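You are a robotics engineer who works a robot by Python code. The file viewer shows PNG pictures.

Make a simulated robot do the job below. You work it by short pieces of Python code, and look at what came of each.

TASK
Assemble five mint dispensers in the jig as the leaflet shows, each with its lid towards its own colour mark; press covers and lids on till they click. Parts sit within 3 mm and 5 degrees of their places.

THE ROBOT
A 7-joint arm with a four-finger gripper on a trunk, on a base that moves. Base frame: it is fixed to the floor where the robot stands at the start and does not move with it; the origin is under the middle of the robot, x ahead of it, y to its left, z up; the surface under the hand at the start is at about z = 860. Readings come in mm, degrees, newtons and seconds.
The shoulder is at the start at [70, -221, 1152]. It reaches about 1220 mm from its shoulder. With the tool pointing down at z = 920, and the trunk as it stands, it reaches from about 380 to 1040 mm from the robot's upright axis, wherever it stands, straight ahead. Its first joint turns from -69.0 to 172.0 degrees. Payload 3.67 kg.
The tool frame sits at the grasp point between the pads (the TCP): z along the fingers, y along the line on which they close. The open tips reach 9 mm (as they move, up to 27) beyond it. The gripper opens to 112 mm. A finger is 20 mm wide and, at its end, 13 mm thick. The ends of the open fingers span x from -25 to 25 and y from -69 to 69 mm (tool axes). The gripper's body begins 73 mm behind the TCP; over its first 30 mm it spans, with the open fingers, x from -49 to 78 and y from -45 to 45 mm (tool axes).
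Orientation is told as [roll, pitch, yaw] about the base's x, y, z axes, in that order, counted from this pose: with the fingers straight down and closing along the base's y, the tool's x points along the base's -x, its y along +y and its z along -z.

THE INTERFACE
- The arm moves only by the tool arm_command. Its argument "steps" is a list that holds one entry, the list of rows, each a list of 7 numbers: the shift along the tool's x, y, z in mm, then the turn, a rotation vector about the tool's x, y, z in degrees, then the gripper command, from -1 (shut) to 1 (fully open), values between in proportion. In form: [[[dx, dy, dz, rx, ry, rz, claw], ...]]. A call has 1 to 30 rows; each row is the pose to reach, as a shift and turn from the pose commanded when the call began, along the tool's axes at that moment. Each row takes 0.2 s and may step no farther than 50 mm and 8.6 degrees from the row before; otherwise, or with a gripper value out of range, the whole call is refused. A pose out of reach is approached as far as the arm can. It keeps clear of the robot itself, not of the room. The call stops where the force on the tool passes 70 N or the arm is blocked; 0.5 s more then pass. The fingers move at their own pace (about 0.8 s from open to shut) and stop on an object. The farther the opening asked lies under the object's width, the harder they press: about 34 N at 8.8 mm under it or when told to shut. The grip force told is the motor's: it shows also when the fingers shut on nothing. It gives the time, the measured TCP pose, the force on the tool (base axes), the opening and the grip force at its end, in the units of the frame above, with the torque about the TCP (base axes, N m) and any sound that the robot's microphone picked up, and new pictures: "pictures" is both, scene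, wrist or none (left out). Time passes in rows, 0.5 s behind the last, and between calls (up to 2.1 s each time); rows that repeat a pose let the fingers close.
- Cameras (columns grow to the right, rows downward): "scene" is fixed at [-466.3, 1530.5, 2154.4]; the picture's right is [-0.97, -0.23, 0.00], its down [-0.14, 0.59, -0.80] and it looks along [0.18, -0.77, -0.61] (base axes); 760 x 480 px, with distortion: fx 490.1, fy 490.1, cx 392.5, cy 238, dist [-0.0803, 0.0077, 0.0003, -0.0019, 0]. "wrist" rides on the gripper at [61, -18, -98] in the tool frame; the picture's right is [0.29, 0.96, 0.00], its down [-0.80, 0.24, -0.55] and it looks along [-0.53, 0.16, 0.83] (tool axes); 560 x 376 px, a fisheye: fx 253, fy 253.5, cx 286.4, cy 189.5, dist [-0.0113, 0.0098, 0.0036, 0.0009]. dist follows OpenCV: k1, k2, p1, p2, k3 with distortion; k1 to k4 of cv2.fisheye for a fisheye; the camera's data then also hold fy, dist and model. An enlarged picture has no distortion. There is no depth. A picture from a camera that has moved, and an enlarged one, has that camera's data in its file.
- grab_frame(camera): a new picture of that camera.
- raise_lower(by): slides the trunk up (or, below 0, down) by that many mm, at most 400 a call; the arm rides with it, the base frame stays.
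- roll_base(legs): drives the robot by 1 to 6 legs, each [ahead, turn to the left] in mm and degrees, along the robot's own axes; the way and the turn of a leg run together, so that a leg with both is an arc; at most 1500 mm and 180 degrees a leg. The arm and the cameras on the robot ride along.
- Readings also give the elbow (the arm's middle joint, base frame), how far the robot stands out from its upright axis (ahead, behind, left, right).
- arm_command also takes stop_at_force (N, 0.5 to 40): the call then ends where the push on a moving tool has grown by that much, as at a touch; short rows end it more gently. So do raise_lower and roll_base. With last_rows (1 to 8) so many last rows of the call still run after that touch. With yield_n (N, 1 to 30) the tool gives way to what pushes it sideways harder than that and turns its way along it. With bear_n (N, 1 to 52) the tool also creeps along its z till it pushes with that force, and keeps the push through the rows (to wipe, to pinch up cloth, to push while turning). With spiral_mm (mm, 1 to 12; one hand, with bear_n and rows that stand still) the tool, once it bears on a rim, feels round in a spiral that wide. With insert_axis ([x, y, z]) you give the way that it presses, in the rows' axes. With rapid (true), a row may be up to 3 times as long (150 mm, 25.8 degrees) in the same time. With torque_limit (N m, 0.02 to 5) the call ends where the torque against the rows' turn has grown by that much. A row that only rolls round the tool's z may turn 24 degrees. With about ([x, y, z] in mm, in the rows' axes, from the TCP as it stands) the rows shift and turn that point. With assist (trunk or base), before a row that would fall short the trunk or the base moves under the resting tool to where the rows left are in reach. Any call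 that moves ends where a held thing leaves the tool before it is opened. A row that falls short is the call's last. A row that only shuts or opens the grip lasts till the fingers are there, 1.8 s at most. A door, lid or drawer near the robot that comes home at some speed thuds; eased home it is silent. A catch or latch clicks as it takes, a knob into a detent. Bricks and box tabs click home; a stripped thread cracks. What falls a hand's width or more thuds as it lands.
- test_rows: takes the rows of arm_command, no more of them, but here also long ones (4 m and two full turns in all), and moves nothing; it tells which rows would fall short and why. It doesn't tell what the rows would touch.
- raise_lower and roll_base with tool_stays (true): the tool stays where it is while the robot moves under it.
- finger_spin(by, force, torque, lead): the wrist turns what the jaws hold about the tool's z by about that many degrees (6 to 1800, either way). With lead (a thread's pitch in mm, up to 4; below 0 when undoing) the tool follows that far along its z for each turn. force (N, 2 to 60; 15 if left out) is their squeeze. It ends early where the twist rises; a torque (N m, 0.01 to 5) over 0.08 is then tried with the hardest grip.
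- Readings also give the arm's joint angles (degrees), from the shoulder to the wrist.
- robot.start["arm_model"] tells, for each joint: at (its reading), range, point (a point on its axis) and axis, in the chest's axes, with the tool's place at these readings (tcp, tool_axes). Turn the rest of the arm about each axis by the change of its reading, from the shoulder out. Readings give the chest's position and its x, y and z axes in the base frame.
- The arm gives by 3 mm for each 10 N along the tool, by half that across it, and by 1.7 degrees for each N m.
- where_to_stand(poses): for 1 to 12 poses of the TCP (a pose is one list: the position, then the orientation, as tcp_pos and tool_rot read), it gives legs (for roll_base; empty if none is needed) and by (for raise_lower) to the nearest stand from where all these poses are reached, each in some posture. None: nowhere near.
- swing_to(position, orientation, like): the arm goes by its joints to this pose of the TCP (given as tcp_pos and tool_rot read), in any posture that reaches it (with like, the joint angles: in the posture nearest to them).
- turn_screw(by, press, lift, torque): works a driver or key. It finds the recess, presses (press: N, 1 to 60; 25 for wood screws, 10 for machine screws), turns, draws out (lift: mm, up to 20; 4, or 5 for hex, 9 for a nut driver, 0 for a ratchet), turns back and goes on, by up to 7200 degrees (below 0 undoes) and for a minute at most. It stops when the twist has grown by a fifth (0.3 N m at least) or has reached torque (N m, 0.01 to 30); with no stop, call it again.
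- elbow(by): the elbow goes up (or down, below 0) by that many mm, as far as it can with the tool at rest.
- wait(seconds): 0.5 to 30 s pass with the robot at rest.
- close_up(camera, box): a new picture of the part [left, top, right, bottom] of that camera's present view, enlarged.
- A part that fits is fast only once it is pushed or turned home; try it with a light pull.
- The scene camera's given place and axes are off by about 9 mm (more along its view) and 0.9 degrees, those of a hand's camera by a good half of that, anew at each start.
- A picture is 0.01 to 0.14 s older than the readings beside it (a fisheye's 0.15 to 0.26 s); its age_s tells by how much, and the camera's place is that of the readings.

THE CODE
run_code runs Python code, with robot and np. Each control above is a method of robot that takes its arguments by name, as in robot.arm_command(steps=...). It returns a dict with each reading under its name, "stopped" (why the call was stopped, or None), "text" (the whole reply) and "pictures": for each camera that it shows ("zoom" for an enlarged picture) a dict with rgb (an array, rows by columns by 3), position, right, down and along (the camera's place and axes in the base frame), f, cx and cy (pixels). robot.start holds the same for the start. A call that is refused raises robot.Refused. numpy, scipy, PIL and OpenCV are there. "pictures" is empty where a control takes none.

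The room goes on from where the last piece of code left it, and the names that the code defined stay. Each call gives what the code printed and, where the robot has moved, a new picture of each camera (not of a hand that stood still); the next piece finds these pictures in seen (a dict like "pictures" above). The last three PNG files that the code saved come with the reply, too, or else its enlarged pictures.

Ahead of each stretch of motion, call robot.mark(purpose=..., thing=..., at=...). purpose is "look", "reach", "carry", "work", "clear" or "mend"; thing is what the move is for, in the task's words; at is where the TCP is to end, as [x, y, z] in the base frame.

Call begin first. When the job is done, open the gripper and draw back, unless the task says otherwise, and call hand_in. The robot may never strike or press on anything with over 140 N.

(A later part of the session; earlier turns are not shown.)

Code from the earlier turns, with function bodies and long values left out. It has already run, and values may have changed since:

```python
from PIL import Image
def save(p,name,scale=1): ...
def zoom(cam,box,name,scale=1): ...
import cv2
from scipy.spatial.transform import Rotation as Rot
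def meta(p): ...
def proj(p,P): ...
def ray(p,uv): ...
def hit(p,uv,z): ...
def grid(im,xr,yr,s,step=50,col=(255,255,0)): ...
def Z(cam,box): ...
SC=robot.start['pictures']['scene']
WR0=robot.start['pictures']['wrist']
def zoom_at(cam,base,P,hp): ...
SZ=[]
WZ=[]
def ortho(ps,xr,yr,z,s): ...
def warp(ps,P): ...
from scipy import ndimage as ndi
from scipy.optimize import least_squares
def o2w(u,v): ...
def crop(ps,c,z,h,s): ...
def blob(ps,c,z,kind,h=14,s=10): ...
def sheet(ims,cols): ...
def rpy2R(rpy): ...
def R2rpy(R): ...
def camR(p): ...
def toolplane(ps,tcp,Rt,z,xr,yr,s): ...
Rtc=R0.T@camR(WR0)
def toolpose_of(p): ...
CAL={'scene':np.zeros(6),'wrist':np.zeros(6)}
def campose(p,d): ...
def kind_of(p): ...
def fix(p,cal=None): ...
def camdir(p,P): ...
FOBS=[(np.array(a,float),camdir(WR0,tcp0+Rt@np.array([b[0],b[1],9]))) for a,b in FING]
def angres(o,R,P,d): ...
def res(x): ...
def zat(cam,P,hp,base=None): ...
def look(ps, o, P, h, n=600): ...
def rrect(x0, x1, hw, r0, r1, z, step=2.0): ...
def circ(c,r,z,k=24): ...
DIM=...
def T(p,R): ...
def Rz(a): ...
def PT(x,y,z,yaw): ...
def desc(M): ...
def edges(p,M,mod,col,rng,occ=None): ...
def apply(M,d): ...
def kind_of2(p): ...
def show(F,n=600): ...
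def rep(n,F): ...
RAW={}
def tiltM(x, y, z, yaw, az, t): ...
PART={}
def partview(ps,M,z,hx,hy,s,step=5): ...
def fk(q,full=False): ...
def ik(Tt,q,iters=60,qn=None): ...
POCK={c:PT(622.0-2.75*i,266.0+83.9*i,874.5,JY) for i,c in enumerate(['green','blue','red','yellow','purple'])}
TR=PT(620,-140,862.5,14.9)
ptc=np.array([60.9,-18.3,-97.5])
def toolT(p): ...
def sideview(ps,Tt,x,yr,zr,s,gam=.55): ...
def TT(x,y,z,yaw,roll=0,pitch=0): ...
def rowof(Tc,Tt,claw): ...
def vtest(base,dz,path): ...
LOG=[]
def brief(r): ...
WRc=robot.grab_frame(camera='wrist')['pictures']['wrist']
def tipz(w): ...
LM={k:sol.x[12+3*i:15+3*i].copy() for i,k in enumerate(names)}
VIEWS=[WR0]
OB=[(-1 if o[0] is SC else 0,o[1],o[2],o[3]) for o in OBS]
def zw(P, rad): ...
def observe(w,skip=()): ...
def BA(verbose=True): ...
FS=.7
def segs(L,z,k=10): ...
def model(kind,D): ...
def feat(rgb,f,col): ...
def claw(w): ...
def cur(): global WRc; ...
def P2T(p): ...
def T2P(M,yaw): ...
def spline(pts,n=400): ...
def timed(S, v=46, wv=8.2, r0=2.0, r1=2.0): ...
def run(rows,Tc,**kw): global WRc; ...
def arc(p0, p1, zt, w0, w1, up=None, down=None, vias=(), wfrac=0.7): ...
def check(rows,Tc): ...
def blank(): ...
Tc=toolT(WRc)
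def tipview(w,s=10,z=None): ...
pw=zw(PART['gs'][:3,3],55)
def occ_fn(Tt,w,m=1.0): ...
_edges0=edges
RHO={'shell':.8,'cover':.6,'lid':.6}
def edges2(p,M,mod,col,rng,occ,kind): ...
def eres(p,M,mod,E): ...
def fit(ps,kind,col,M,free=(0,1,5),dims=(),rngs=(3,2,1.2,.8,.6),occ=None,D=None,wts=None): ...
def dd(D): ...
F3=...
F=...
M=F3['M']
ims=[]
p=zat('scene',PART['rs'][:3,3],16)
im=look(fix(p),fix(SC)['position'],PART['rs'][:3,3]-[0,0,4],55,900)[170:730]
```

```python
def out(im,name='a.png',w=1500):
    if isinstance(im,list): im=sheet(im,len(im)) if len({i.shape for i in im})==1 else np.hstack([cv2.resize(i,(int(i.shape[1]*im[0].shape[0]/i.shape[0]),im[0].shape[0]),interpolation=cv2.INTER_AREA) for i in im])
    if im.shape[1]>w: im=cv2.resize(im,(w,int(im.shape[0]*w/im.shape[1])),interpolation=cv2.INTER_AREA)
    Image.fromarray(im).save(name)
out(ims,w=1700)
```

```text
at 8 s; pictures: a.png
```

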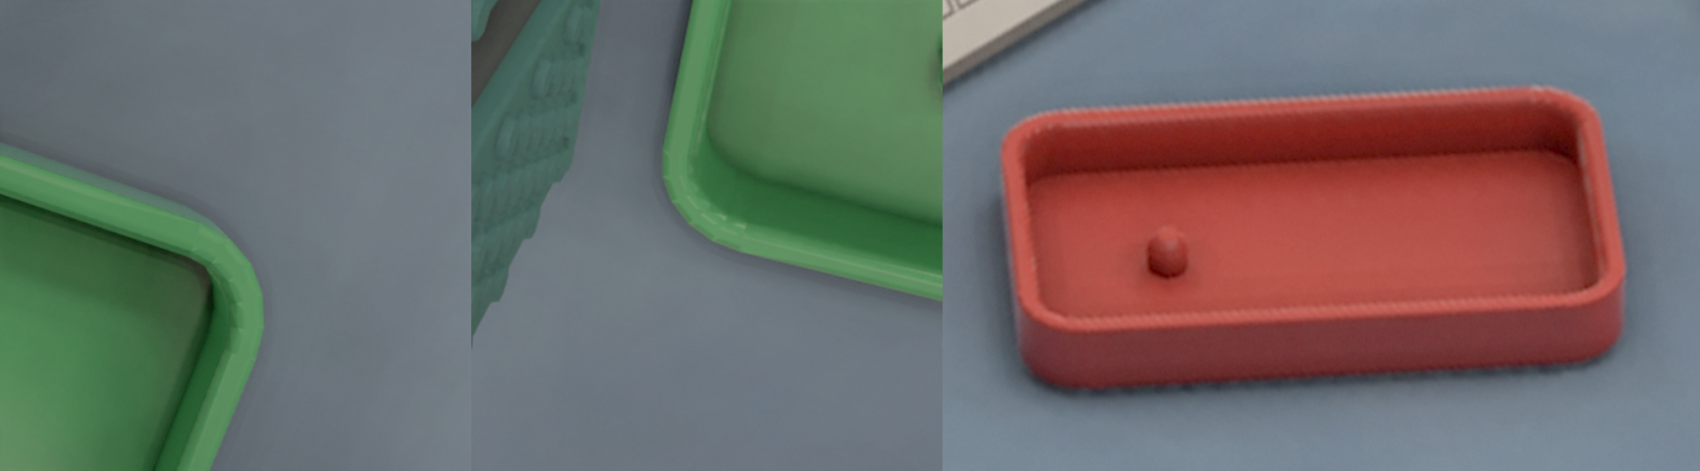

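```python
def _edges0(p,M,mod,col,rng,occ=None):
    out_=[]; o=np.asarray(p['position']); h,w=p['rgb'].shape[:2]
    for j,(P,N,where,f) in enumerate(mod):
        X=P@M[:3,:3].T+M[:3,3]; Nn=N@M[:3,:3].T; tt=np.cross(M[:3,2],Nn)
        v=o-X; dist=np.linalg.norm(v,axis=1); c=(v*Nn).sum(1)/dist
        lo,hi={'hue':(.17,.3),'up':(0,.2),'down':(-.15,0)}.get(f,(0,0))
        ok={'all':np.ones(len(P),bool),'far':c<lo,'near':c>hi}[where]
        if occ is not None: ok&=~occ(o,X)
        uv=proj(p,X); t2=proj(p,X+.1*tt)-uv; sc=np.linalg.norm(t2,axis=1)/.1; t2/=np.linalg.norm(t2,axis=1)[:,None]
        n2=np.c_[t2[:,1],-t2[:,0]]; dn=((proj(p,X+.1*Nn)-uv)*n2).sum(1); n2*=np.sign(dn)[:,None]
        ok&=(uv[:,0]>4)&(uv[:,0]<w-5)&(uv[:,1]>4)&(uv[:,1]<h-5)
        key=(f,col); cache=p.setdefault('_f',{})
        if key not in cache: cache[key]=cv2.GaussianBlur(feat(p['rgb'],f,col),(0,0),1.0)
        F=cache[key]; s=np.linspace(-1,1,41)
        for i in np.where(ok)[0]:
            R_=max(rng*sc[i],2.5); ss=s*R_
            q=uv[i]+ss[:,None,None]*n2[i]+np.array([-2,-1,0,1,2.])[None,:,None]*t2[i]
            pr=ndi.map_coordinates(F,[q[...,1],q[...,0]],order=1,mode='nearest').mean(1)
            g=-np.gradient(ndi.gaussian_filter1d(pr,max(.5,.7/(ss[1]-ss[0])),mode='nearest'),ss)
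            k=np.argmax(g*np.exp(-.5*(s/.9)**2))
            while 0<k<40 and max(g[k-1],g[k+1])>g[k]: k+=1 if g[k+1]>g[k-1] else -1
            if k in(0,40) or g[k]<.008: continue
            d=ss[k]+(ss[1]-ss[0])*.5*(g[k-1]-g[k+1])/(g[k-1]-2*g[k]+g[k+1]-1e-9)
            out_.append((j,i,*(uv[i]+d*n2[i]),*n2[i],sc[i],g[k]))
    return np.array(out_).reshape(-1,8)
RHO['shell']=.6; DIM['shell']=dict(L=88,W=54,r=10,H=11,t=3.3)
F3=fit([fix(pw)],'shell','green',F3['M'],free=(0,1,2,5),dims=('L','r','t'),occ=occ_fn(Tc,68.5)); rep('gs',F3); print(dd(F3['D']))
for free in[(0,1,2,3,4,5),(0,1,2,5)]:
    F=fit([fix(pw)],'shell','green',F3['M'],free=free,occ=occ_fn(Tc,68.5)); rep('gs',F)
```

```text
gs pos [780.5  176.94 871.16] yaw 74.71 tilt 0.0 (n [0. 0. 1.]) n 169 med 0.04 inl 0.89
{'L': 87.51, 'W': 54.0, 'r': 10.16, 'H': 11.0, 't': 3.21}
gs pos [780.51 177.14 871.1 ] yaw 74.75 tilt 0.7 (n [0.001 0.013 1.   ]) n 169 med 0.05 inl 0.87
gs pos [780.45 177.23 870.5 ] yaw 74.72 tilt 0.0 (n [0. 0. 1.]) n 169 med 0.06 inl 0.86
at 8 s; pictures: none, as the robot has not moved
```

```python
DIM['shell']['L']=87.7; DIM['shell']['t']=3.2
PART['gs']=F['M']; Tc,p0=cur()
def yawof(M): return np.degrees(np.arctan2(M[1,0],M[0,0]))
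p1=np.r_[F['M'][:2,3],870.8-5.5+tipz(53),0,0,yawof(F['M'])]
mid=p1.copy(); mid[2]+=14
rows=list(timed(spline([np.r_[p0,68],np.r_[mid,66],np.r_[p1,62]]),v=14,r0=1,r1=1.5))+[np.r_[p1,49]]*2
robot.mark(purpose='reach',thing='green shell',at=[float(v) for v in p1[:3]])
r=run(rows,Tc); print(p1.round(2),cur()[1].round(2))
def inhand(kind,col,guess,w,free=(0,1,2,3,4,5),rad=55,**k):
    Tc=toolT(WRc); M=Tc@guess; p=zw(M[:3,3],rad)
    F=fit([fix(p)],kind,col,M,free=free,occ=occ_fn(Tc,w),**k); F['G']=np.linalg.inv(Tc)@F['M']; F['raw']=p
    G=F['G']; print('in hand: pos',G[:3,3].round(2),'x-axis',G[:3,0].round(4),'normal',G[:3,2].round(4),'n',F['n'],'med %.2f inl %.2f'%(F['med'],F['inl'])); return F
G0=np.linalg.inv(P2T(p1))@PART['gs']
H=inhand('shell','green',G0,53); H4=inhand('shell','green',G0,53,free=(0,1,2,5))
out(show(H,560)+tipview(r['grip_width'],8))
```

```text
t 10.0 tcp [781.0, 177.8, 892.7] [-0.2, 0.3, 74.8] F [0.5, -0.4, 1.2] Tq [0.0, -0.06, 0.04] w 54.5 g 15.5 stop None | q [114.2, 6.2, 11.5, 91.6, -31.0, -26.5, -21.7] el [618.4, -2.6, 1530.6] | ['mean force: [0.31, 0.01, 0.55]', "joints allow a turn about the tool's z of: [260.0, -170.0]"]
[780.45 177.23 891.1    0.     0.    74.72] [781.84 178.05 892.62  -0.17   0.03  74.74]
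in hand: pos [ 0.61 -0.11 21.14] x-axis [-0.9999 -0.0134  0.0007] normal [-0.0007 -0.0007 -1.    ] n 118 med 0.05 inl 0.87
in hand: pos [ 0.61 -0.1  21.16] x-axis [-0.9999 -0.0131  0.    ] normal [-0. -0. -1.] n 118 med 0.04 inl 0.87
at 10 s; pictures: scene, wrist, a.png
```

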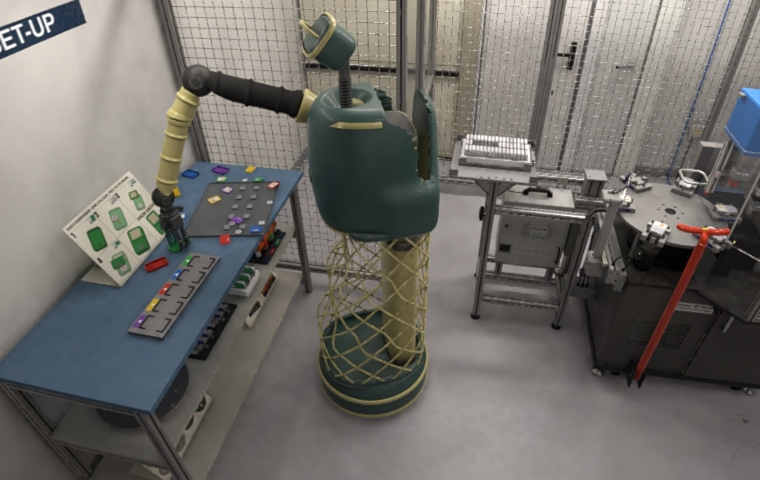

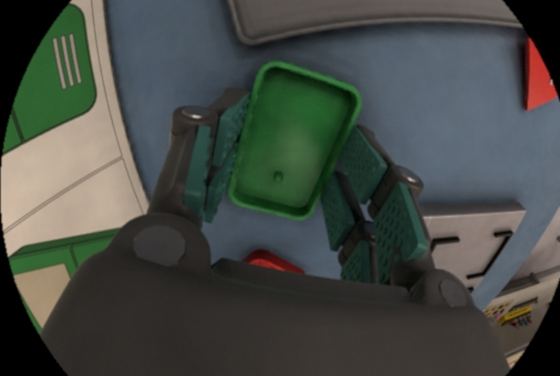

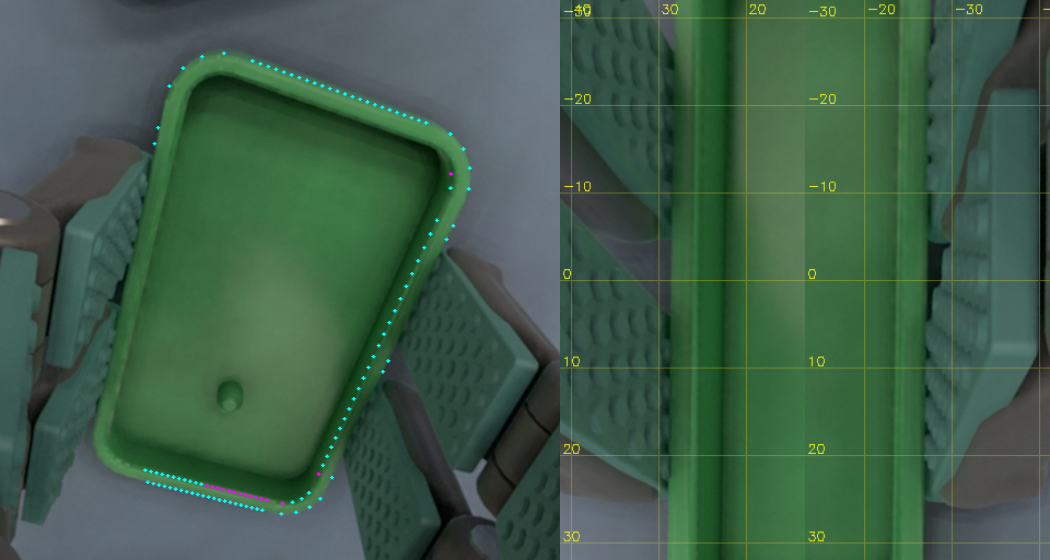

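```python
def padedge(ps,Tt,w,z,xs):
    res_=[]
    for sg in(1,-1):
        for x in xs:
            Y=sg*(w/2+np.linspace(-2,2,81)); X=x+np.linspace(-1,1,9)
            Q=np.stack([X[:,None]+0*Y,Y+0*X[:,None],np.full((9,81),float(z))],-1)
            im=warp(ps,Q@Tt[:3,:3].T+Tt[:3,3]).astype(float)
            if im.min(axis=(0,1)).sum()==0: continue
            pr=im.mean(0); g=np.linalg.norm(ndi.gaussian_filter1d(pr,2,axis=0,order=1,mode='nearest'),axis=1); k=np.argmax(g[3:-3])+3
            if g[k]>1: res_.append((sg,x,Y[k]+(Y[1]-Y[0])*.5*(g[k-1]-g[k+1])/(g[k-1]-2*g[k]+g[k+1])))
    return np.array(res_)
xs=[-22,-19,-16,-13,-10,-8,8,10,13,16,19,22]
Tt0=toolT(WR0)
for nm,ps,Tt,w,z in [('open',fix(WZ),Tt0,112,9),('hover',[fix(pw)],toolT(pw),68.5,23.57)]:
    e=padedge(ps,Tt,w,z,xs)
    for sg in(1,-1):
        q=e[e[:,0]==sg]
        if len(q)>2: c=np.polyfit(q[:,1],q[:,2],1); print(nm,sg,len(q),'slope deg %.2f y0 %.2f'%(np.degrees(c[0]),c[1]),(q[:,2]-np.polyval(c,q[:,1])).round(2))
    if nm=='open': PE=[(sg,camdir(fix(WR0),Tt[:3,:3]@[x,y,z]+Tt[:3,3])) for sg,x,y in e]
out(np.zeros((8,8,3),np.uint8))
```

```text
open 1 12 slope deg 0.46 y0 56.01 [ 0.01  0.01  0.01  0.04 -0.04 -0.05  0.    0.    0.    0.    0.    0.01]
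open -1 12 slope deg 0.29 y0 -55.88 [-0.   -0.01 -0.   -0.01  0.01  0.01  0.01  0.01  0.   -0.   -0.   -0.01]
hover 1 12 slope deg 0.42 y0 34.39 [ 0.01  0.02 -0.   -0.01 -0.01 -0.02  0.    0.    0.    0.01  0.01 -0.01]
hover -1 11 slope deg -0.60 y0 -34.44 [-0.03 -0.1   0.06  0.1   0.17  0.2  -0.83  0.46 -1.28  0.65  0.6 ]
at 10 s; pictures: a.png
```

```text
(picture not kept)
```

```python
def BA(verbose=True):
    ks=[k for k in LM if sum(o[1]==k for o in OB)>=1]; nv=len(VIEWS); n0=12+3*len(ks)
    def r(x):
        ds,dw=x[:6],x[6:12]; P={k:x[12+3*i:15+3*i] for i,k in enumerate(ks)}; dv=x[n0:].reshape(nv,6)
        o_=[ds[:3]/[7,7,12],ds[3:]/.6,dw[:3]/[4,4,7],dw[3:]/.35,(dv/[.5,.5,.5,.08,.08,.08]).ravel()]
        cp=[campose(VIEWS[i],dw+dv[i]) for i in range(nv)]+[campose(SC,ds)]
        for vi,k,d,s in OB: o_.append(angres(*cp[vi],P[k],d)/s)
        o=ptc+Rtc@dw[:3]; R=Rtc@Rot.from_rotvec(dw[3:],degrees=True).as_matrix()
        for a,d in FOBS: o_.append(angres(o,R,a,d)/(FS/130))
        D=np.array([d for sg,d in PE])@R.T; y=(o[1]+D[:,1]*(9-o[2])/D[:,2])*np.array([sg for sg,d in PE]); o_+=[(y-y.mean())/.04,[(y.mean()-56)/.2]]
        zt=np.array([P[k][2] for k in ['tp','ty','tr','tb','tg']]); o_.append((zt-zt.mean())/.05)
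        zz=np.array([P[k][2] for k in 'ABCD' if k in P]); o_.append((zz-zz.mean())/.05); o_.append([(P['A'][2]-P['E'][2]-3)/1,(P['E'][2]-866)/5])
        return np.concatenate(o_)
    x0=np.concatenate([CAL['scene'],CAL['wrist']]+[LM[k] for k in ks]+[np.zeros(6*nv)])
    so=least_squares(r,x0,loss='soft_l1',f_scale=2); CAL['scene']=so.x[:6].copy(); CAL['wrist']=so.x[6:12].copy()
    for i,k in enumerate(ks): LM[k]=so.x[12+3*i:15+3*i].copy()
    if verbose:
        print('cost',round(so.cost,1),'n',len(so.fun),so.x[:12].round(2),'cam in tool',(ptc+Rtc@CAL['wrist'][:3]).round(2)); print({k:tuple(v.round(2).tolist()) for k,v in LM.items()}); print(so.x[n0:].reshape(nv,6).round(2)[-3:])
    return so
# shell centre as a landmark
Fa=fit(fix(RAW['gs']),'shell','green',PT(779.8,175.2,870.8,74.9),free=(0,1,2,5)); LM['fgs']=Fa['M'][:3,3].copy()
VIEWS.append(pw)
OB+=[(0,'fgs',camdir(fix(WR0),LM['fgs']),.0006),(-1,'fgs',camdir(fix(SC),LM['fgs']),.0002),(2,'fgs',camdir(fix(pw),PART['gs'][:3,3]),.0012)]
so=BA()
H=inhand('shell','green',H['G'],53)
def refit_pockets():
    for c in POCK:
        ps=RAW['pk'+c]; POCK[c]=fit(fix(ps),'pocket',c,POCK[c],free=(0,1,2,5),rngs=(2,1.2,.8,.6),occ=occ_fn(toolT(ps[0]),112,2))['M']; print(c,desc(POCK[c]))
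refit_pockets()
Tc,p0=cur()
tgt=POCK['green']@T([0,0,11+12],np.eye(3))@np.linalg.inv(H['G']); p1=T2P(tgt,2); print(p1)
rows=timed(arc(p0,p1,935,49,49)); print(len(rows)); check(rows,Tc)
robot.mark(purpose='carry',thing='green shell',at=[float(v) for v in p1[:3]-[0,0,12]])
r=run(rows,Tc); print(cur()[1].round(2))
```

```text
cost 10.9 n 137 [ 8.11 -5.9   2.71 -0.9  -0.09  0.31 -0.81  5.56  0.81 -0.55 -0.16 -0.4 ] cam in tool [ 55.8  -17.61 -99.9 ]
{'A': (577.27, 35.44, 869.17), 'B': (634.42, -14.37, 869.16), 'D': (539.22, -206.74, 869.17), 'E': (751.83, -369.38, 866.23), 'tp': (673.88, 604.23, 875.65), 'ty': (676.76, 520.48, 875.65), 'tr': (679.66, 436.6, 875.65), 'tb': (682.72, 352.74, 875.65), 'tg': (685.73, 268.83, 875.65), 'fb': (893.68, -12.89, 866.06), 'fr': (592.06, -343.82, 872.64), 'C': (505.5, -48.5, 868.6), 'fgs': (780.56, 176.55, 871.64)}
[[ 0.24  0.46  0.07 -0.07 -0.03  0.01]
 [ 0.1  -0.37 -0.07  0.07  0.01  0.04]
 [-0.03 -0.17 -0.03  0.01 -0.   -0.  ]]
in hand: pos [ 0.67 -0.19 21.24] x-axis [-1.     -0.0065 -0.0046] normal [ 0.0046 -0.0021 -1.    ] n 119 med 0.05 inl 0.87
green pos [624.05 266.91 875.7 ] yaw 2.13 tilt 0.0 (n [0. 0. 1.])
blue pos [619.77 350.85 875.86] yaw 2.10 tilt 0.0 (n [0. 0. 1.])
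red pos [617.69 434.49 875.88] yaw 2.12 tilt 0.0 (n [0. 0. 1.])
yellow pos [614.45 518.45 875.93] yaw 2.09 tilt 0.0 (n [0. 0. 1.])
purple pos [611.27 602.38 876.13] yaw 2.05 tilt 0.0 (n [0. 0. 1.])
[624.8051249  267.17913767 919.9335449   -0.11857447   0.26233944   2.5042584 ]
12
t 12.9 tcp [623.4, 265.0, 919.9] [-0.4, 0.5, 2.7] F [0.7, -0.9, 0.3] Tq [0.01, -0.03, 0.0] w 54.5 g 15.2 stop None | q [122.6, -16.0, 8.3, 104.3, 5.2, -17.6, 35.9] el [491.2, 152.8, 1589.2] | ["joints allow a turn about the tool's z of: [40.0, -270.0]"]
[623.37 264.41 919.04  -0.24   0.36   2.7 ]
at 13 s; pictures: scene, wrist, 214_zoom.png
```

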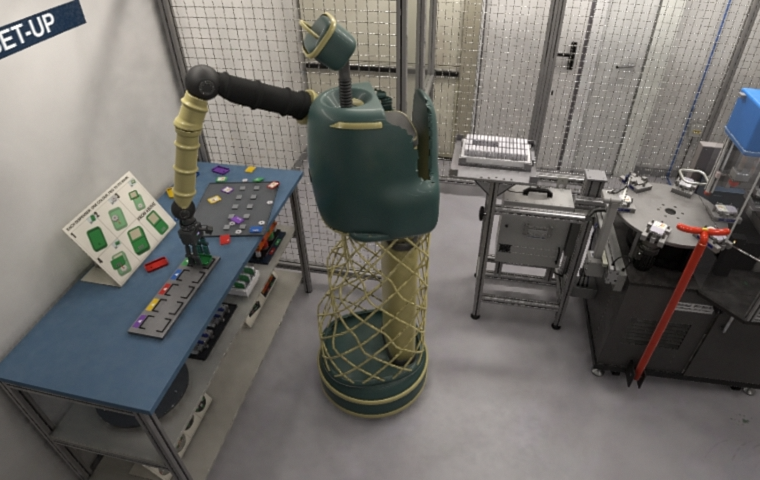

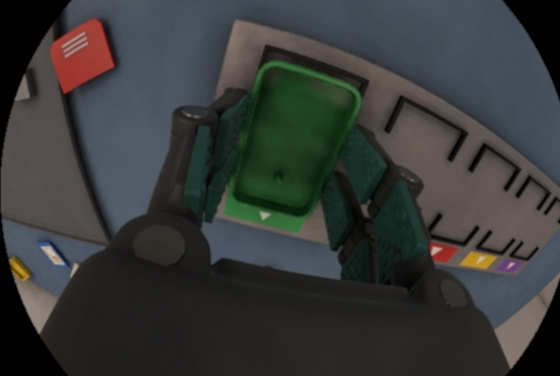

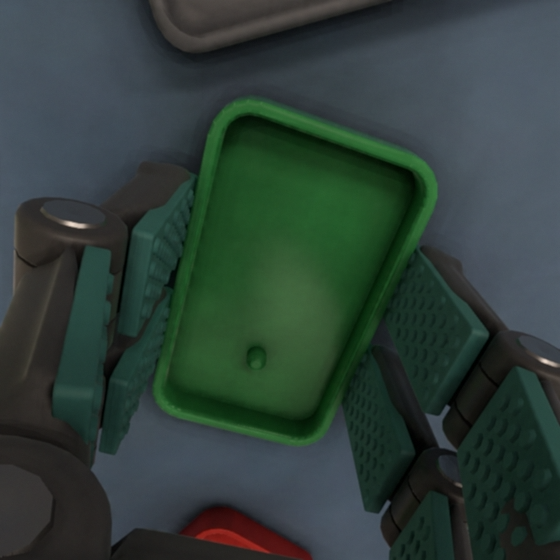

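```python
CORD=['green','blue','red','yellow','purple']
DIM['pocket']=dict(a=44.7,b=27.7,t=2.8,h=4.3,e=22,m0=53.7,m1=75.5,mw=29.9); DIM['jig']=dict(DIM['pocket'],pitch=84.0,ta=57.9,tb=72,tw=7.4,i0=0)
_model1=model; _feat1=feat
def model(kind,D):
    if kind!='jig': return _model1(kind,D)
    m=_model1('pocket',D); m[2]=m[2][:3]+('sat',); k=np.r_[1:96:2]; m[2]=(m[2][0][k],m[2][1][k])+m[2][2:]
    a,b,w=D['ta'],D['tb'],D['tw']; n=np.array([w,b-a])/np.hypot(w,b-a); f=lambda p,q,t:tuple(np.array(p)*(1-t)+np.array(q)*t)
    L=[(f(p,q,.15),f(p,q,.85),nn) for p,q,nn in [((a,-w),(a,w),(-1,0)),((a,w),(b,0),(n[0],n[1])),((a,-w),(b,0),(n[0],-n[1]))]]
    m.append(segs(L,.1,6)+('all','white'))
    return [(np.concatenate([P+[0,(i-D['i0'])*D['pitch'],0] for i in range(5)]),np.concatenate([N]*5),wh,ft) for P,N,wh,ft in m]
def feat(rgb,f,col):
    if f=='sat': a=rgb.astype(np.float32); return (a.max(2)-a.min(2))/(a.max(2)+10)*1.5
    return _feat1(rgb,f,col)
def box_occ(M,lo,hi):
    Mi=np.linalg.inv(M); lo=np.array(lo,float); hi=np.array(hi,float)
    def occ(o,X):
        a=Mi[:3]@np.r_[o,1]; d=X@Mi[:3,:3].T+Mi[:3,3]-a; d=np.where(np.abs(d)<1e-9,1e-9,d)
        t0=(lo-a)/d; t1=(hi-a)/d; tn=np.minimum(t0,t1).max(1); tf=np.maximum(t0,t1).min(1); return (tn<tf)&(tn<1)
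    return occ
def any_occ(*fs): return lambda o,X: np.any([f(o,X) for f in fs],axis=0)
PLACED={}
def jigfit(c,w,extra=(),free=(0,1,2,5),dims=()):
    Tc=toolT(WRc); i0=CORD.index(c); M=POCK[c]; b=fix(WRc); ps=[]
    for q in [(-35,0,0),(60,0,0),(-30,84,0),(50,84,0),(-30,-84,0),(50,-84,0)]:
        if not 0<=i0+q[1]//84<=4: continue
        P=M[:3,:3]@q+M[:3,3]; u,v=proj(b,P)
        if 20<u<540 and 10<v<270: ps.append(fix(zw(P,42)))
    occ=any_occ(occ_fn(Tc,w,1.5),*extra,*[box_occ(S,(-45.5,-28.5,-12),(45.5,28.5,4)) for S in PLACED.values()])
    F=fit(ps,'jig',c,M,free=free,dims=dims,occ=occ,D=dict(DIM['jig'],i0=i0)); rep('jig '+c,F); return F
def showall(F,n=400):
    ims=[]; mod=model(F['kind'],F['D']); M=F['M']
    for p,E in zip(F['ps'],F['E']):
        im=(255*(p['rgb']/255.)**.75).astype(np.uint8).copy(); rr=eres(p,M,mod,E)
        for e,x in zip(E,rr): q=e[2:4]+e[4:6]*x*e[6]; cv2.circle(im,(int(q[0]*16),int(q[1]*16)),28,(0,255,255) if abs(x)<.3 else (255,0,255),-1,cv2.LINE_AA,4)
        ims.append(cv2.resize(im,(int(n*im.shape[1]/im.shape[0]),n),interpolation=cv2.INTER_AREA))
    return ims
def rel(Mt,Mp):
    D=np.linalg.inv(Mt)@Mp; v=Rot.from_matrix(D[:3,:3]).as_rotvec(degrees=True); print('part in target frame',D[:3,3].round(2),'rot',v.round(2)); return np.r_[D[:3,3],v]
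H=inhand('shell','green',H['G'],53)
ho=box_occ(H['M'],(-45,-28.3,-12),(45,28.3,1))
J=jigfit('green',54.5,[ho],dims=('t','h','m1','mw','ta','tb','tw')); print(dd(J['D'])); rel(J['M'],H['M'])
DIM['jig'].update({k:J['D'][k] for k in('ta','tb','tw')})
J6=jigfit('green',54.5,[ho],free=range(6)); rel(J6['M'],H['M'])
J=jigfit('green',54.5,[ho]); rel(J['M'],H['M'])
out(showall(J))
```

```text
in hand: pos [ 1.55 -0.2  21.09] x-axis [-0.9998 -0.0073 -0.0158] normal [ 0.0156  0.0181 -0.9997] n 118 med 0.07 inl 0.78
jig green pos [623.76 265.95 874.79] yaw 2.14 tilt 0.0 (n [0. 0. 1.]) n 134 med 0.04 inl 1.00
{'a': 44.7, 'b': 27.7, 't': 2.95, 'h': 4.2, 'e': 22.0, 'm0': 53.7, 'm1': 72.76, 'mw': 29.82, 'pitch': 84.0, 'ta': 62.13, 'tb': 68.6, 'tw': 3.57, 'i0': 0.0}
part in target frame [-2.13 -1.83 23.17] rot [-1.27 -0.54  0.13]
jig green pos [623.71 266.87 871.95] yaw 2.08 tilt 0.8 (n [ 0.005 -0.014  1.   ]) n 124 med 0.06 inl 0.98
part in target frame [-2.23 -2.39 26.04] rot [-2.07 -0.8   0.2 ]
jig green pos [623.66 265.87 874.81] yaw 2.13 tilt 0.0 (n [0. 0. 1.]) n 126 med 0.06 inl 0.98
part in target frame [-2.02 -1.75 23.16] rot [-1.27 -0.54  0.15]
at 13 s; pictures: a.png
```

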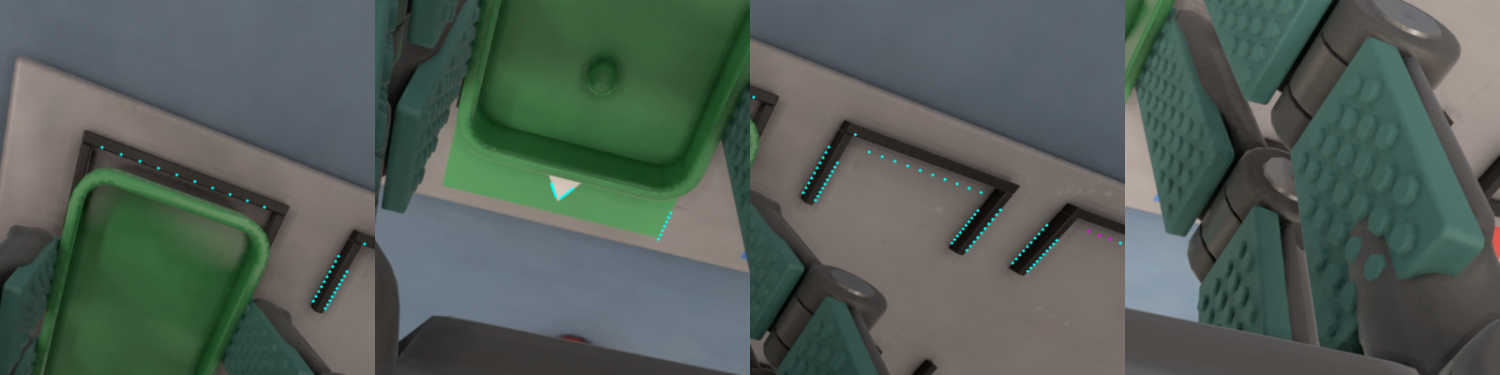

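```python
DIM['jig'].update(ta=57.9,tb=72,tw=7.4)
ps=RAW['pkblue']; Fj=fit(fix(ps),'jig','blue',POCK['blue'],free=(0,1,2,5),dims=('ta','tb','tw','m0','m1','mw','a','b','t','h'),D=dict(DIM['jig'],i0=1),occ=occ_fn(toolT(ps[0]),112,2),rngs=(2,1.2,.8,.6)); rep('j',Fj); print(dd(Fj['D']))
M=POCK['green']@PT(10,42,0,0)
out([partview(J['ps'],M,0,75,90,5,10),partview(fix([RAW['pkgreen'][0],RAW['pkblue'][0]]),M,0,75,90,5,10)],w=1800)
```

```text
j pos [619.79 350.87 875.87] yaw 2.04 tilt 0.0 (n [0. 0. 1.]) n 855 med 0.06 inl 0.89
{'a': 44.62, 'b': 27.68, 't': 2.81, 'h': 4.38, 'e': 22.0, 'm0': 53.76, 'm1': 75.68, 'mw': 29.93, 'pitch': 84.0, 'ta': 57.99, 'tb': 71.75, 'tw': 7.53, 'i0': 1.0}
at 13 s; pictures: a.png
```

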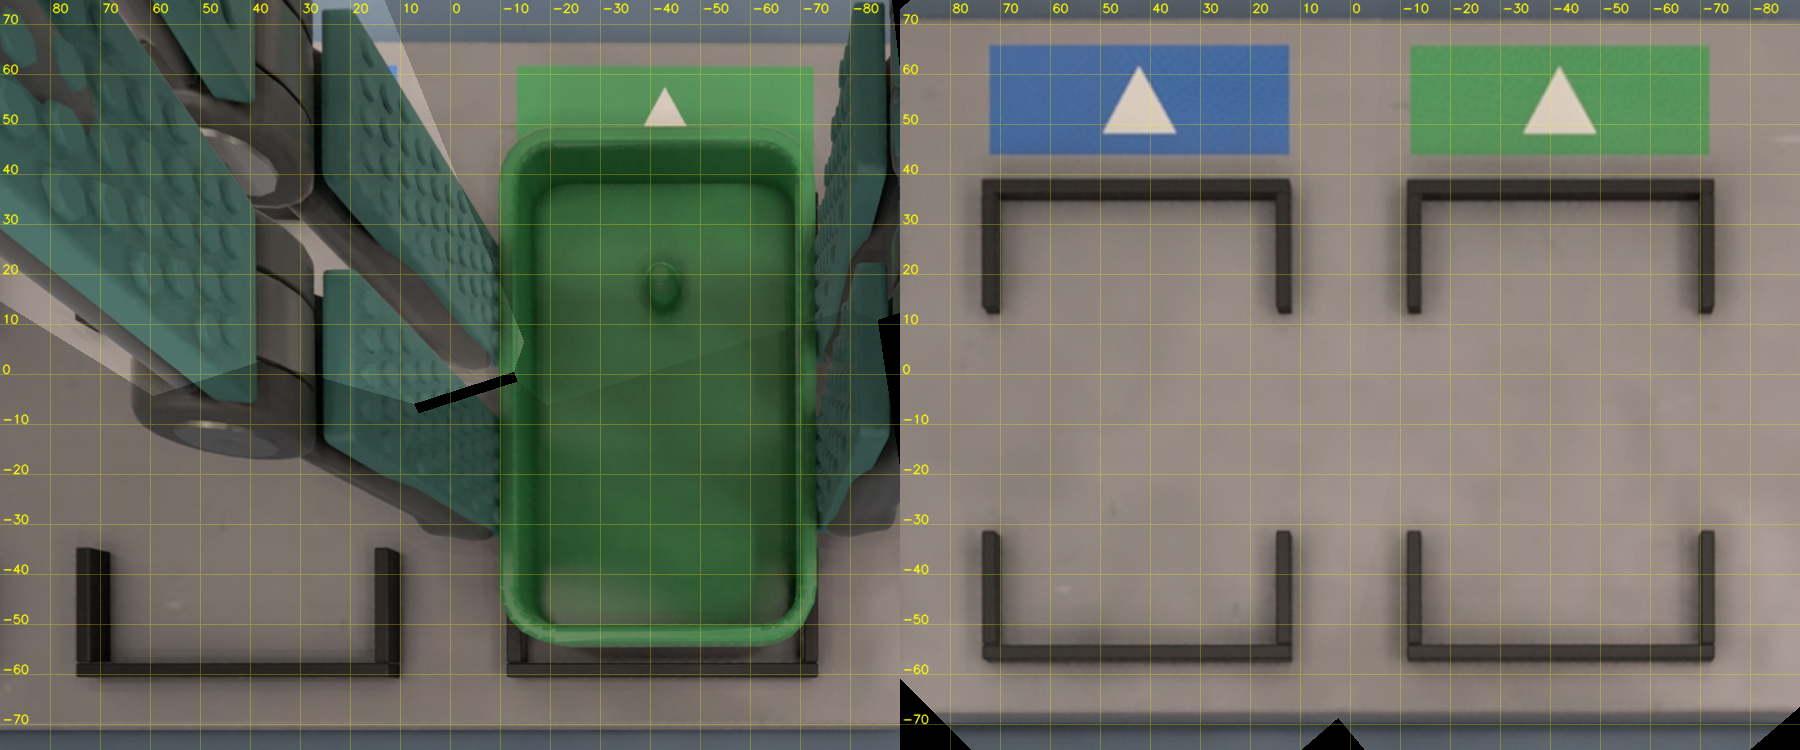

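```python
DIM['jig'].update({k:Fj['D'][k] for k in('ta','tb','tw','m0','m1','mw','a','b','t','h')})
POCKfar=dict(POCK); Tc=toolT(WRc)
Gs=T([0.67,-0.19,21.24],np.diag([-1.,1,-1])@Rz(-0.37)); print(Gs[:3,0]); Hm=Tc@Gs
POCK['green']=POCKfar['green']@PT(-3.6,-0.5,-0.5,0)
ho=box_occ(Hm,(-45,-28.3,-12),(45,28.3,1))
J6=jigfit('green',54.5,[ho],free=range(6)); rel(J6['M'],Hm)
J=jigfit('green',54.5,[ho]); rel(J['M'],Hm)
ps=zat('scene',Hm[:3,3],24)
Js=fit([fix(ps)],'jig','green',POCKfar['green'],free=(0,1,5),D=dict(DIM['jig'],i0=0)); rep('scene jig',Js)
Hs=fit([fix(ps)],'shell','green',T(Hm[:3,3]+[3,1,0],Hm[:3,:3]),free=(0,1,5)); rep('scene shell',Hs); rel(Js['M'],Hs['M'])
out(showall(J)[:3]+show(Hs,400))
```

```text
[-0.99997915 -0.00645767  0.        ]
jig green pos [621.01 265.89 874.28] yaw 2.11 tilt 0.3 (n [-0.004 -0.004  1.   ]) n 148 med 0.02 inl 1.00
part in target frame [ 1.59 -1.76 23.53] rot [-0.48  0.58  0.22]
jig green pos [620.98 265.72 874.81] yaw 2.15 tilt 0.0 (n [0. 0. 1.]) n 148 med 0.04 inl 0.97
part in target frame [ 1.54 -1.69 23.  ] rot [-0.24  0.36  0.18]
scene jig pos [623.05 266.65 875.7 ] yaw 2.01 tilt 0.0 (n [0. 0. 1.]) n 303 med 0.05 inl 0.95
scene shell pos [624.27 264.72 897.81] yaw 2.30 tilt 0.4 (n [0.006 0.004 1.   ]) n 169 med 0.34 inl 0.45
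part in target frame [ 1.15 -1.97 22.11] rot [-0.24  0.36  0.29]
at 13 s; pictures: a.png
```

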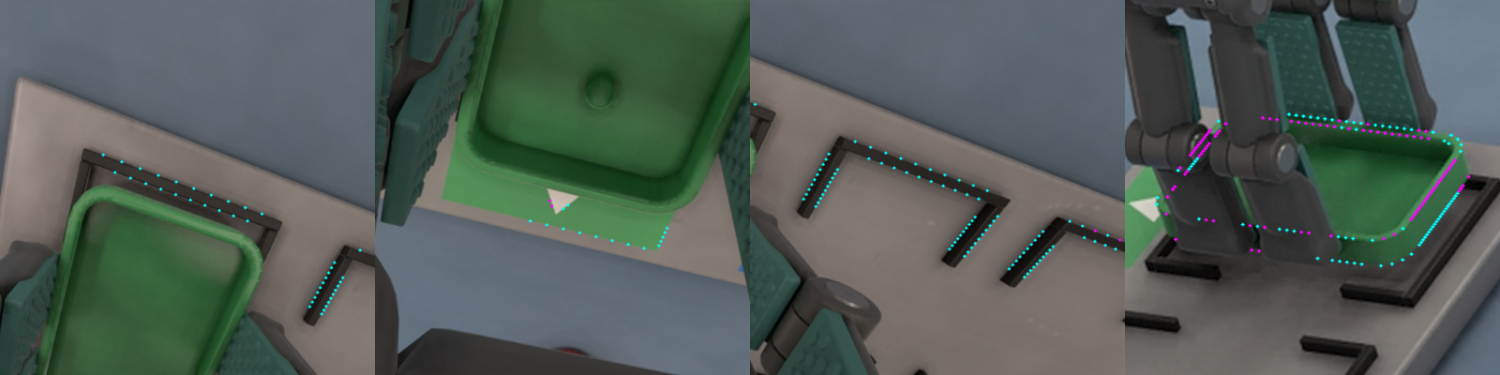

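```python
POCK['green']=J['M']
def goto_part(Mt,G,w,v=10,n=None,**kw):
    Tc,p0=cur(); p1=T2P(Mt@np.linalg.inv(G),p0[5]); 
    m=p1.copy(); m[:3]=p1[:3]+Mt[:3,2]*.45*((p0[:3]-p1[:3])@Mt[:3,2])
    rows=timed(spline([np.r_[p0,w],np.r_[m,w],np.r_[p1,w]]),v=v,r0=1,r1=1.2); print('move',(p1-p0).round(2),len(rows))
    return run(rows,Tc,**kw)
robot.mark(purpose='carry',thing='green shell',at=[621,266,907])
r=goto_part(POCK['green']@PT(0,0,11+6,0),Gs,49,v=5); print(cur()[1].round(2))
Hm=toolT(WRc)@Gs; ho=box_occ(Hm,(-45,-28.3,-12),(45,28.3,1))
J=jigfit('green',54.5,[ho]); rel(J['M'],Hm); out(showall(J,300)[:3])
```

```text
move [-1.73  1.53 -5.99  0.24 -0.36 -0.18] 3
t 13.8 tcp [622.6, 266.4, 913.9] [-0.3, 0.0, 2.7] F [0.1, 1.1, 0.1] Tq [0.0, 0.01, -0.02] w 54.5 g 14.7 stop None | q [122.1, -16.5, 8.1, 104.2, 5.3, -16.8, 36.1] el [490.2, 157.8, 1584.6] | ["joints allow a turn about the tool's z of: [50.0, -270.0]"]
[623.31 266.22 913.57  -0.34  -0.08   2.74]
jig green pos [623.58 266.62 875.07] yaw 2.12 tilt 0.0 (n [0. 0. 1.]) n 160 med 0.04 inl 0.97
part in target frame [-0.92 -0.71 17.27] rot [-0.34 -0.08  0.25]
at 14 s; pictures: scene, wrist, a.png
```

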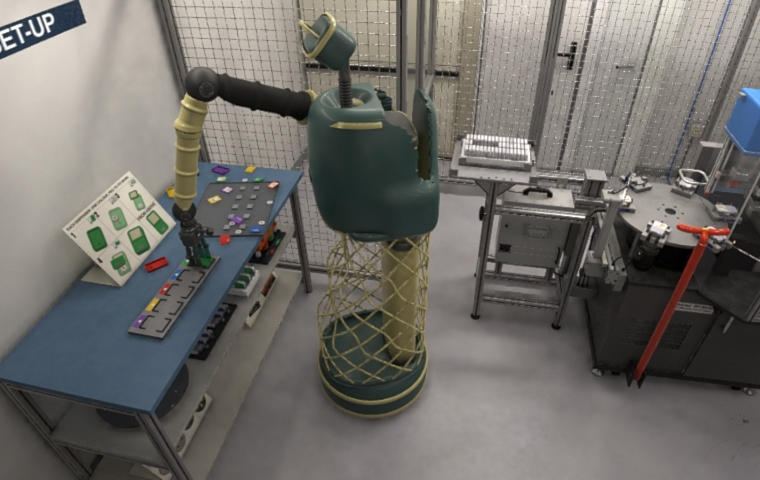

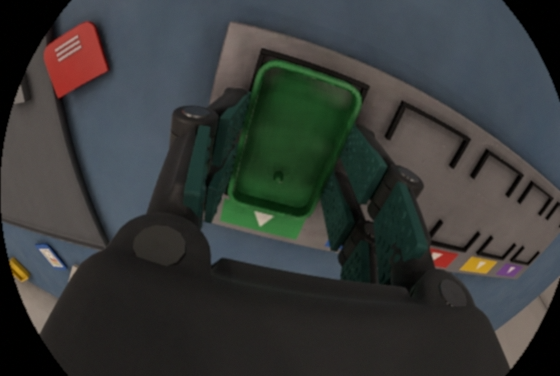

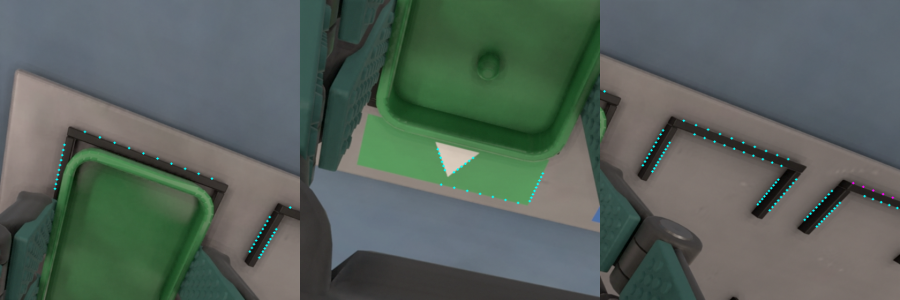

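```python
g=robot.grab_frame(camera='wrist'); print(g['text'], g.get('clock'), g['pictures']['wrist']['age_s']); print(cur()[1].round(2))
Hm=toolT(WRc)@Gs; ho=box_occ(Hm,(-45,-28.3,-12),(45,28.3,1))
J=jigfit('green',54.5,[ho]); rel(J['M'],Hm)
for L in LOG[1:]:
    M=fk(np.array(L['joint angles'])); C=T(L['chest position'],np.array(L['chest axes']).T); print(L['clock'],L['tcp_pos'],(C@M)[:3,3].round(1),L['chest position'])
out(np.zeros((8,8,3),np.uint8))
```

```text
taken None 0.21
[623.31 266.22 913.57  -0.34  -0.08   2.74]
jig green pos [623.58 266.62 875.07] yaw 2.12 tilt 0.0 (n [0. 0. 1.]) n 160 med 0.04 inl 0.97
part in target frame [-0.92 -0.71 17.27] rot [-0.34 -0.08  0.25]
5.3 [552.4, 315.8, 1185.2] [ 551.5  316.7 1185.5] [0.1, 0.6, 1350.9]
8.1 [778.3, 174.8, 919.9] [777.2 175.1 919.8] [0.3, 0.6, 1350.8]
10.0 [781.0, 177.8, 892.7] [780.7 177.7 892.8] [0.1, 0.7, 1350.8]
12.9 [623.4, 265.0, 919.9] [622.7 266.1 919.1] [-0.2, 0.5, 1350.8]
13.8 [622.6, 266.4, 913.9] [622.  267.1 913.1] [0.1, 0.5, 1350.8]
at 14 s; pictures: a.png
```

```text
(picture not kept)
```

```python
def lower(Mt,G,w,over=.8,first=.7,step=2.5,stop=6,**kw):
    Tc,p0=cur(); p1=T2P(Mt@np.linalg.inv(G),p0[5]); n=Mt[:3,2]; h=(p0[:3]-p1[:3])@n
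    hs=[h-first]+list(np.linspace(h-first,-over,int(np.ceil((h-first+over)/step))+1)[1:])
    rows=[np.r_[p1[:3]+n*x,p1[3:],w] for x in hs]; print('move',(p1-p0).round(2),len(rows))
    return run(rows,Tc,stop_at_force=stop,**kw)
POCK['green']=J['M']
r=lower(POCK['green']@PT(0,0,11,0),Gs,49); print(cur()[1].round(2))
Hm=toolT(WRc)@Gs; ho=box_occ(Hm,(-45,-28.3,-12),(45,28.3,1))
J=jigfit('green',54.5,[ho]); rel(J['M'],Hm)
ps=zat('scene',Hm[:3,3],16); out(showall(J,400)[:2]+[ps['rgb']])
```

```text
move [ 0.93  0.61 -6.27  0.34  0.08 -0.25] 4
t 15.3 tcp [623.7, 266.8, 909.2] [0.0, 0.3, 2.3] F [0.4, -3.2, 1.1] Tq [-0.12, 0.05, 0.08] w 54.2 g 15.6 stop stopped in row 4: the force on the tool changed by as much as was asked; the commanded pose now lies on the row's line, as far along as the tool got | q [121.6, -16.2, 8.1, 103.9, 5.4, -16.5, 36.2] el [492.4, 155.6, 1581.4] | ["joints allow a turn about the tool's z of: [50.0, -270.0]", "stopped in row 4: the force on the tool changed by as much as was asked; the commanded pose now lies on the row's line, as far along as the tool got"]
[624.48 266.93 909.56  -0.03   0.03   2.26]
jig green pos [623.91 266.26 875.92] yaw 2.02 tilt 0.0 (n [0. 0. 1.]) n 167 med 0.04 inl 1.00
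part in target frame [-0.08  0.45 12.4 ] rot [-0.03  0.03 -0.13]
at 15 s; pictures: scene, wrist, a.png
```

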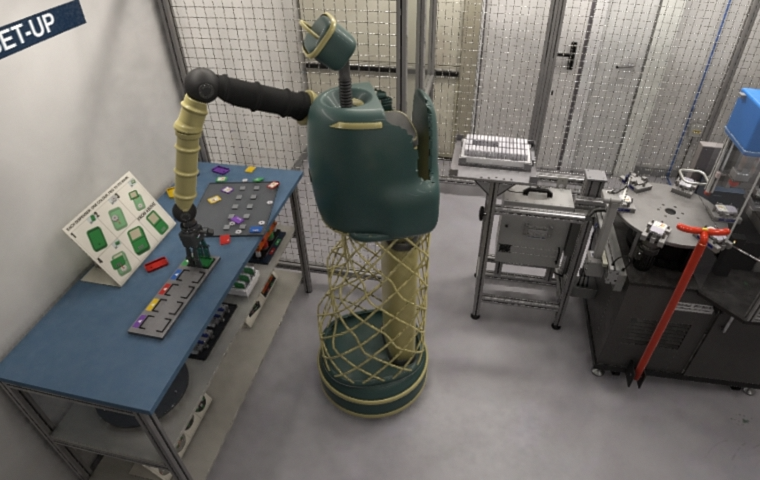

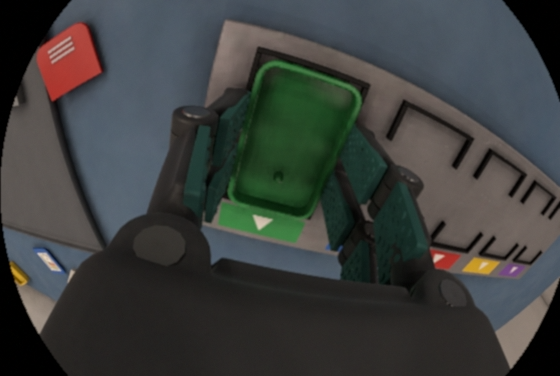

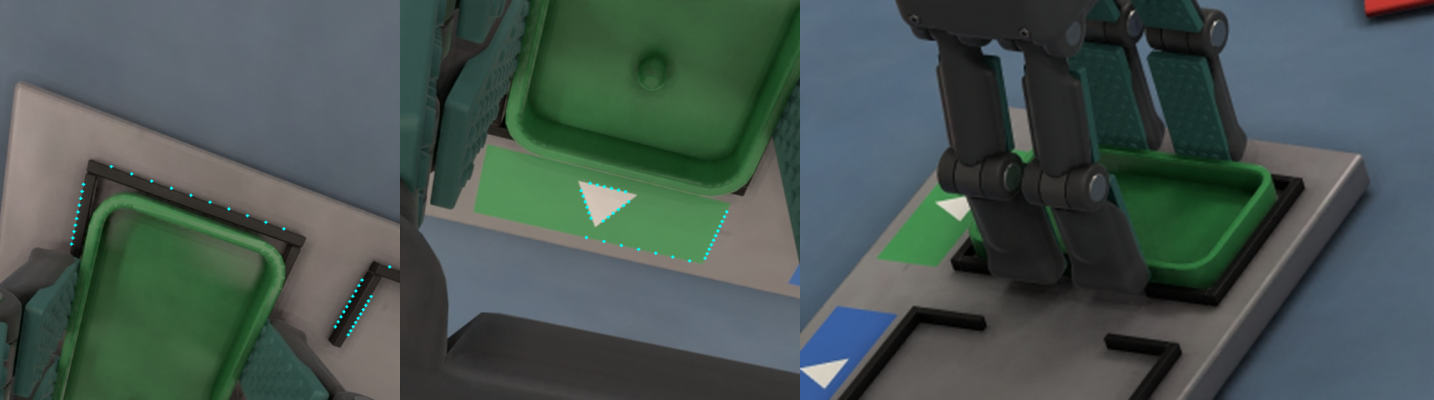

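```python
DIM['shell']['H']=11.5
DIM['wheel']=dict(rh=3.45,r0=13.0,a=1.2,a2=0.0)
_model2=model
def model(kind,D):
    if kind=='wheel':
        th=(np.arange(96)+.5)/96*2*np.pi; r=D['r0']+D['a']*np.cos(8*th)+D['a2']*np.cos(16*th); dr=-8*D['a']*np.sin(8*th)-16*D['a2']*np.sin(16*th)
        e=np.c_[np.cos(th),np.sin(th),0*th]; t=np.c_[-np.sin(th),np.cos(th),0*th]; N=e*r[:,None]-t*dr[:,None]; N/=np.linalg.norm(N,axis=1)[:,None]
        return [circ((0,0),D['rh'],0,36)+('all','dark'),(e*r[:,None],N,'all','light')]
    if kind=='blocks':
        m=[rrect(x-D['bx'],x+D['bx'],D['by'],0,0,0) for x in(0,D['dx'])]; P=np.concatenate([q[0][1::4]+[0,-j*D['dy'],0] for q in m for j in range(5)]); N=np.concatenate([q[1][1::4] for q in m for j in range(5)])
        return [(P,N,'all','up')]
    return _model2(kind,D)
_feat2=feat
def feat(rgb,f,col):
    if f=='light': return rgb.astype(np.float32).mean(2)/100
    return _feat2(rgb,f,col)
def wheelfit(ps,P,free=(0,1,5),occ=None,dims=(),yaws=(0,11,22,34)):
    Fs=[fit(ps,'wheel','green',PT(*P,y),free=free,occ=occ,rngs=(2.5,1.5,.8,.6),dims=dims) for y in yaws]; return max(Fs,key=lambda F:F['inl']*F['n'])
def near_tiles(ps,P):
    best=[]
    for p in ps:
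        h,w=p['rgb'].shape[:2]; u,v=proj(p,P); best.append(min(u,v,w-u,h-v))
    return ps[int(np.argmax(best))]
WH={};ims=[]
LM['C']=np.array([507.3,-47.5,869.17])
for k in 'ADEBC':
    ps=[fix(zat('scene',LM[k],16))]+([near_tiles(fix(WZ),LM[k])] if k in 'ADE' else [])
    F=wheelfit(ps,LM[k],dims=('rh','r0','a','a2') if k=='A' else ()); rep(k,F); WH[k]=F['M']; ims+=show(F,220)[-1:]
    if k=='A': DIM['wheel']=F['D']; print(dd(F['D']))
DIM['blocks']=dict(bx=13,by=16,dx=70,dy=80)
Mb=TR@PT(-9.3,147,8.5,-.4); Mb[:3,3]+=[2,1,.5]
Fb=fit(fix([SZ[1],SZ[2],SZ[4],SZ[5]]+[near_tiles(fix(WZ),Mb[:3,:3]@[x,y,0]+Mb[:3,3])for x,y in[]])+[near_tiles(fix(WZ),Mb[:3,:3]@[x,y,0]+Mb[:3,3])for x in(0,70) for y in(0,-80,-160,-320)],'blocks','green',Mb,free=(0,1,2,5),dims=('bx','by','dx','dy')); rep('blocks',Fb); print(dd(Fb['D']))
out(ims)
```

```text
A pos [576.89  35.37 869.17] yaw 13.98 tilt 0.0 (n [0. 0. 1.]) n 256 med 0.14 inl 0.74
{'rh': 3.56, 'r0': 13.48, 'a': -0.63, 'a2': 0.06}
D pos [ 538.79 -206.79  869.17] yaw 32.31 tilt 0.0 (n [0. 0. 1.]) n 264 med 0.23 inl 0.59
E pos [ 751.35 -369.21  866.23] yaw 17.14 tilt 0.0 (n [0. 0. 1.]) n 264 med 0.21 inl 0.66
B pos [634.46 -14.43 869.16] yaw 14.39 tilt 0.0 (n [0. 0. 1.]) n 114 med 0.18 inl 0.73
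C pos [505.97 -47.76 869.17] yaw 34.89 tilt 0.0 (n [0. 0. 1.]) n 132 med 0.15 inl 0.73
blocks pos [574.17   0.6  873.19] yaw 14.63 tilt 0.0 (n [0. 0. 1.]) n 703 med 0.11 inl 0.78
{'bx': 12.84, 'by': 15.79, 'dx': 69.75, 'dy': 79.47}
at 15 s; pictures: a.png
```

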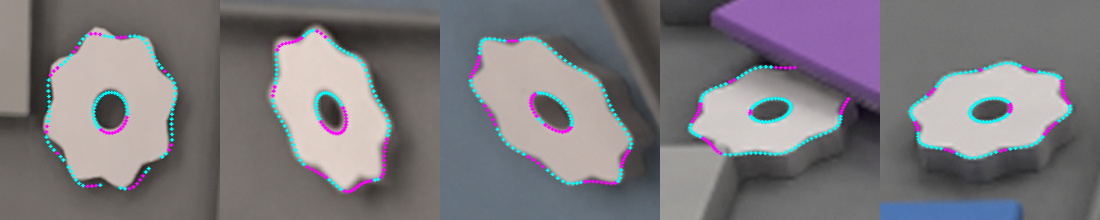

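```python
def polar(p,P,n=360):
    th=np.arange(n)/n*2*np.pi; rr=np.linspace(9,17,161)
    im=warp([p],np.asarray(P)+np.stack([np.cos(th)[:,None]*rr,np.sin(th)[:,None]*rr,0*th[:,None]*rr],-1)).astype(float).mean(2)
    g=-ndi.gaussian_filter1d(im,3,axis=1,order=1,mode='nearest'); return th,rr[g.argmax(1)]
p=near_tiles(fix(WZ),LM['A']); q,_=blob([p],LM['A'][:2],LM['A'][2],'hole'); th,r_=polar(p,q)
c=[2*np.mean(r_*np.exp(1j*k*th)) for k in(8,16,24)]; print(r_.mean(),r_.min(),r_.max(),[(round(abs(x),2),round(np.degrees(np.angle(x))/k,1)) for x,k in zip(c,(8,16,24))])
ph=np.angle(c[0])/8
DIM['wheel']=dict(rh=3.45,r0=r_.mean(),a=abs(c[0]),a2=2*np.mean(r_*np.cos(16*(th-ph))))
ims=[]
for k in 'ADEBC':
    p=near_tiles(fix(WZ),LM[k]) if k in 'ADE' else fix(zat('scene',LM[k],16))
    F=wheelfit([p],WH[k][:3,3],yaws=(0,7,15,22,30,37)); rep(k,F); WH[k]=F['M']; ims+=show(F,220)
out(ims)
TR=Fb['M']@PT(0,0,0,0); TR[2,3]=869.0
a=partview(fix(SZ),TR@PT(-40,10,0,0),0,75,75,5,10); b=partview(fix(WZ),TR@PT(-40,10,0,0),0,75,75,5,10)
out([a,b],'b.png')
```

```text
13.192222222222222 12.0 14.45 [(np.float64(1.06), np.float64(-14.7)), (np.float64(0.02), np.float64(8.7)), (np.float64(0.02), np.float64(-0.5))]
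A pos [576.39  35.09 869.17] yaw -14.75 tilt 0.0 (n [0. 0. 1.]) n 132 med 0.03 inl 1.00
D pos [ 538.37 -206.99  869.17] yaw 7.17 tilt 0.0 (n [0. 0. 1.]) n 132 med 0.21 inl 0.74
E pos [ 751.17 -369.04  866.23] yaw -3.57 tilt 0.0 (n [0. 0. 1.]) n 132 med 0.09 inl 0.95
B pos [634.43 -14.35 869.16] yaw -6.65 tilt 0.0 (n [0. 0. 1.]) n 113 med 0.07 inl 0.96
C pos [506.04 -47.71 869.17] yaw 13.20 tilt 0.0 (n [0. 0. 1.]) n 132 med 0.07 inl 0.99
at 15 s; pictures: a.png, b.png
```

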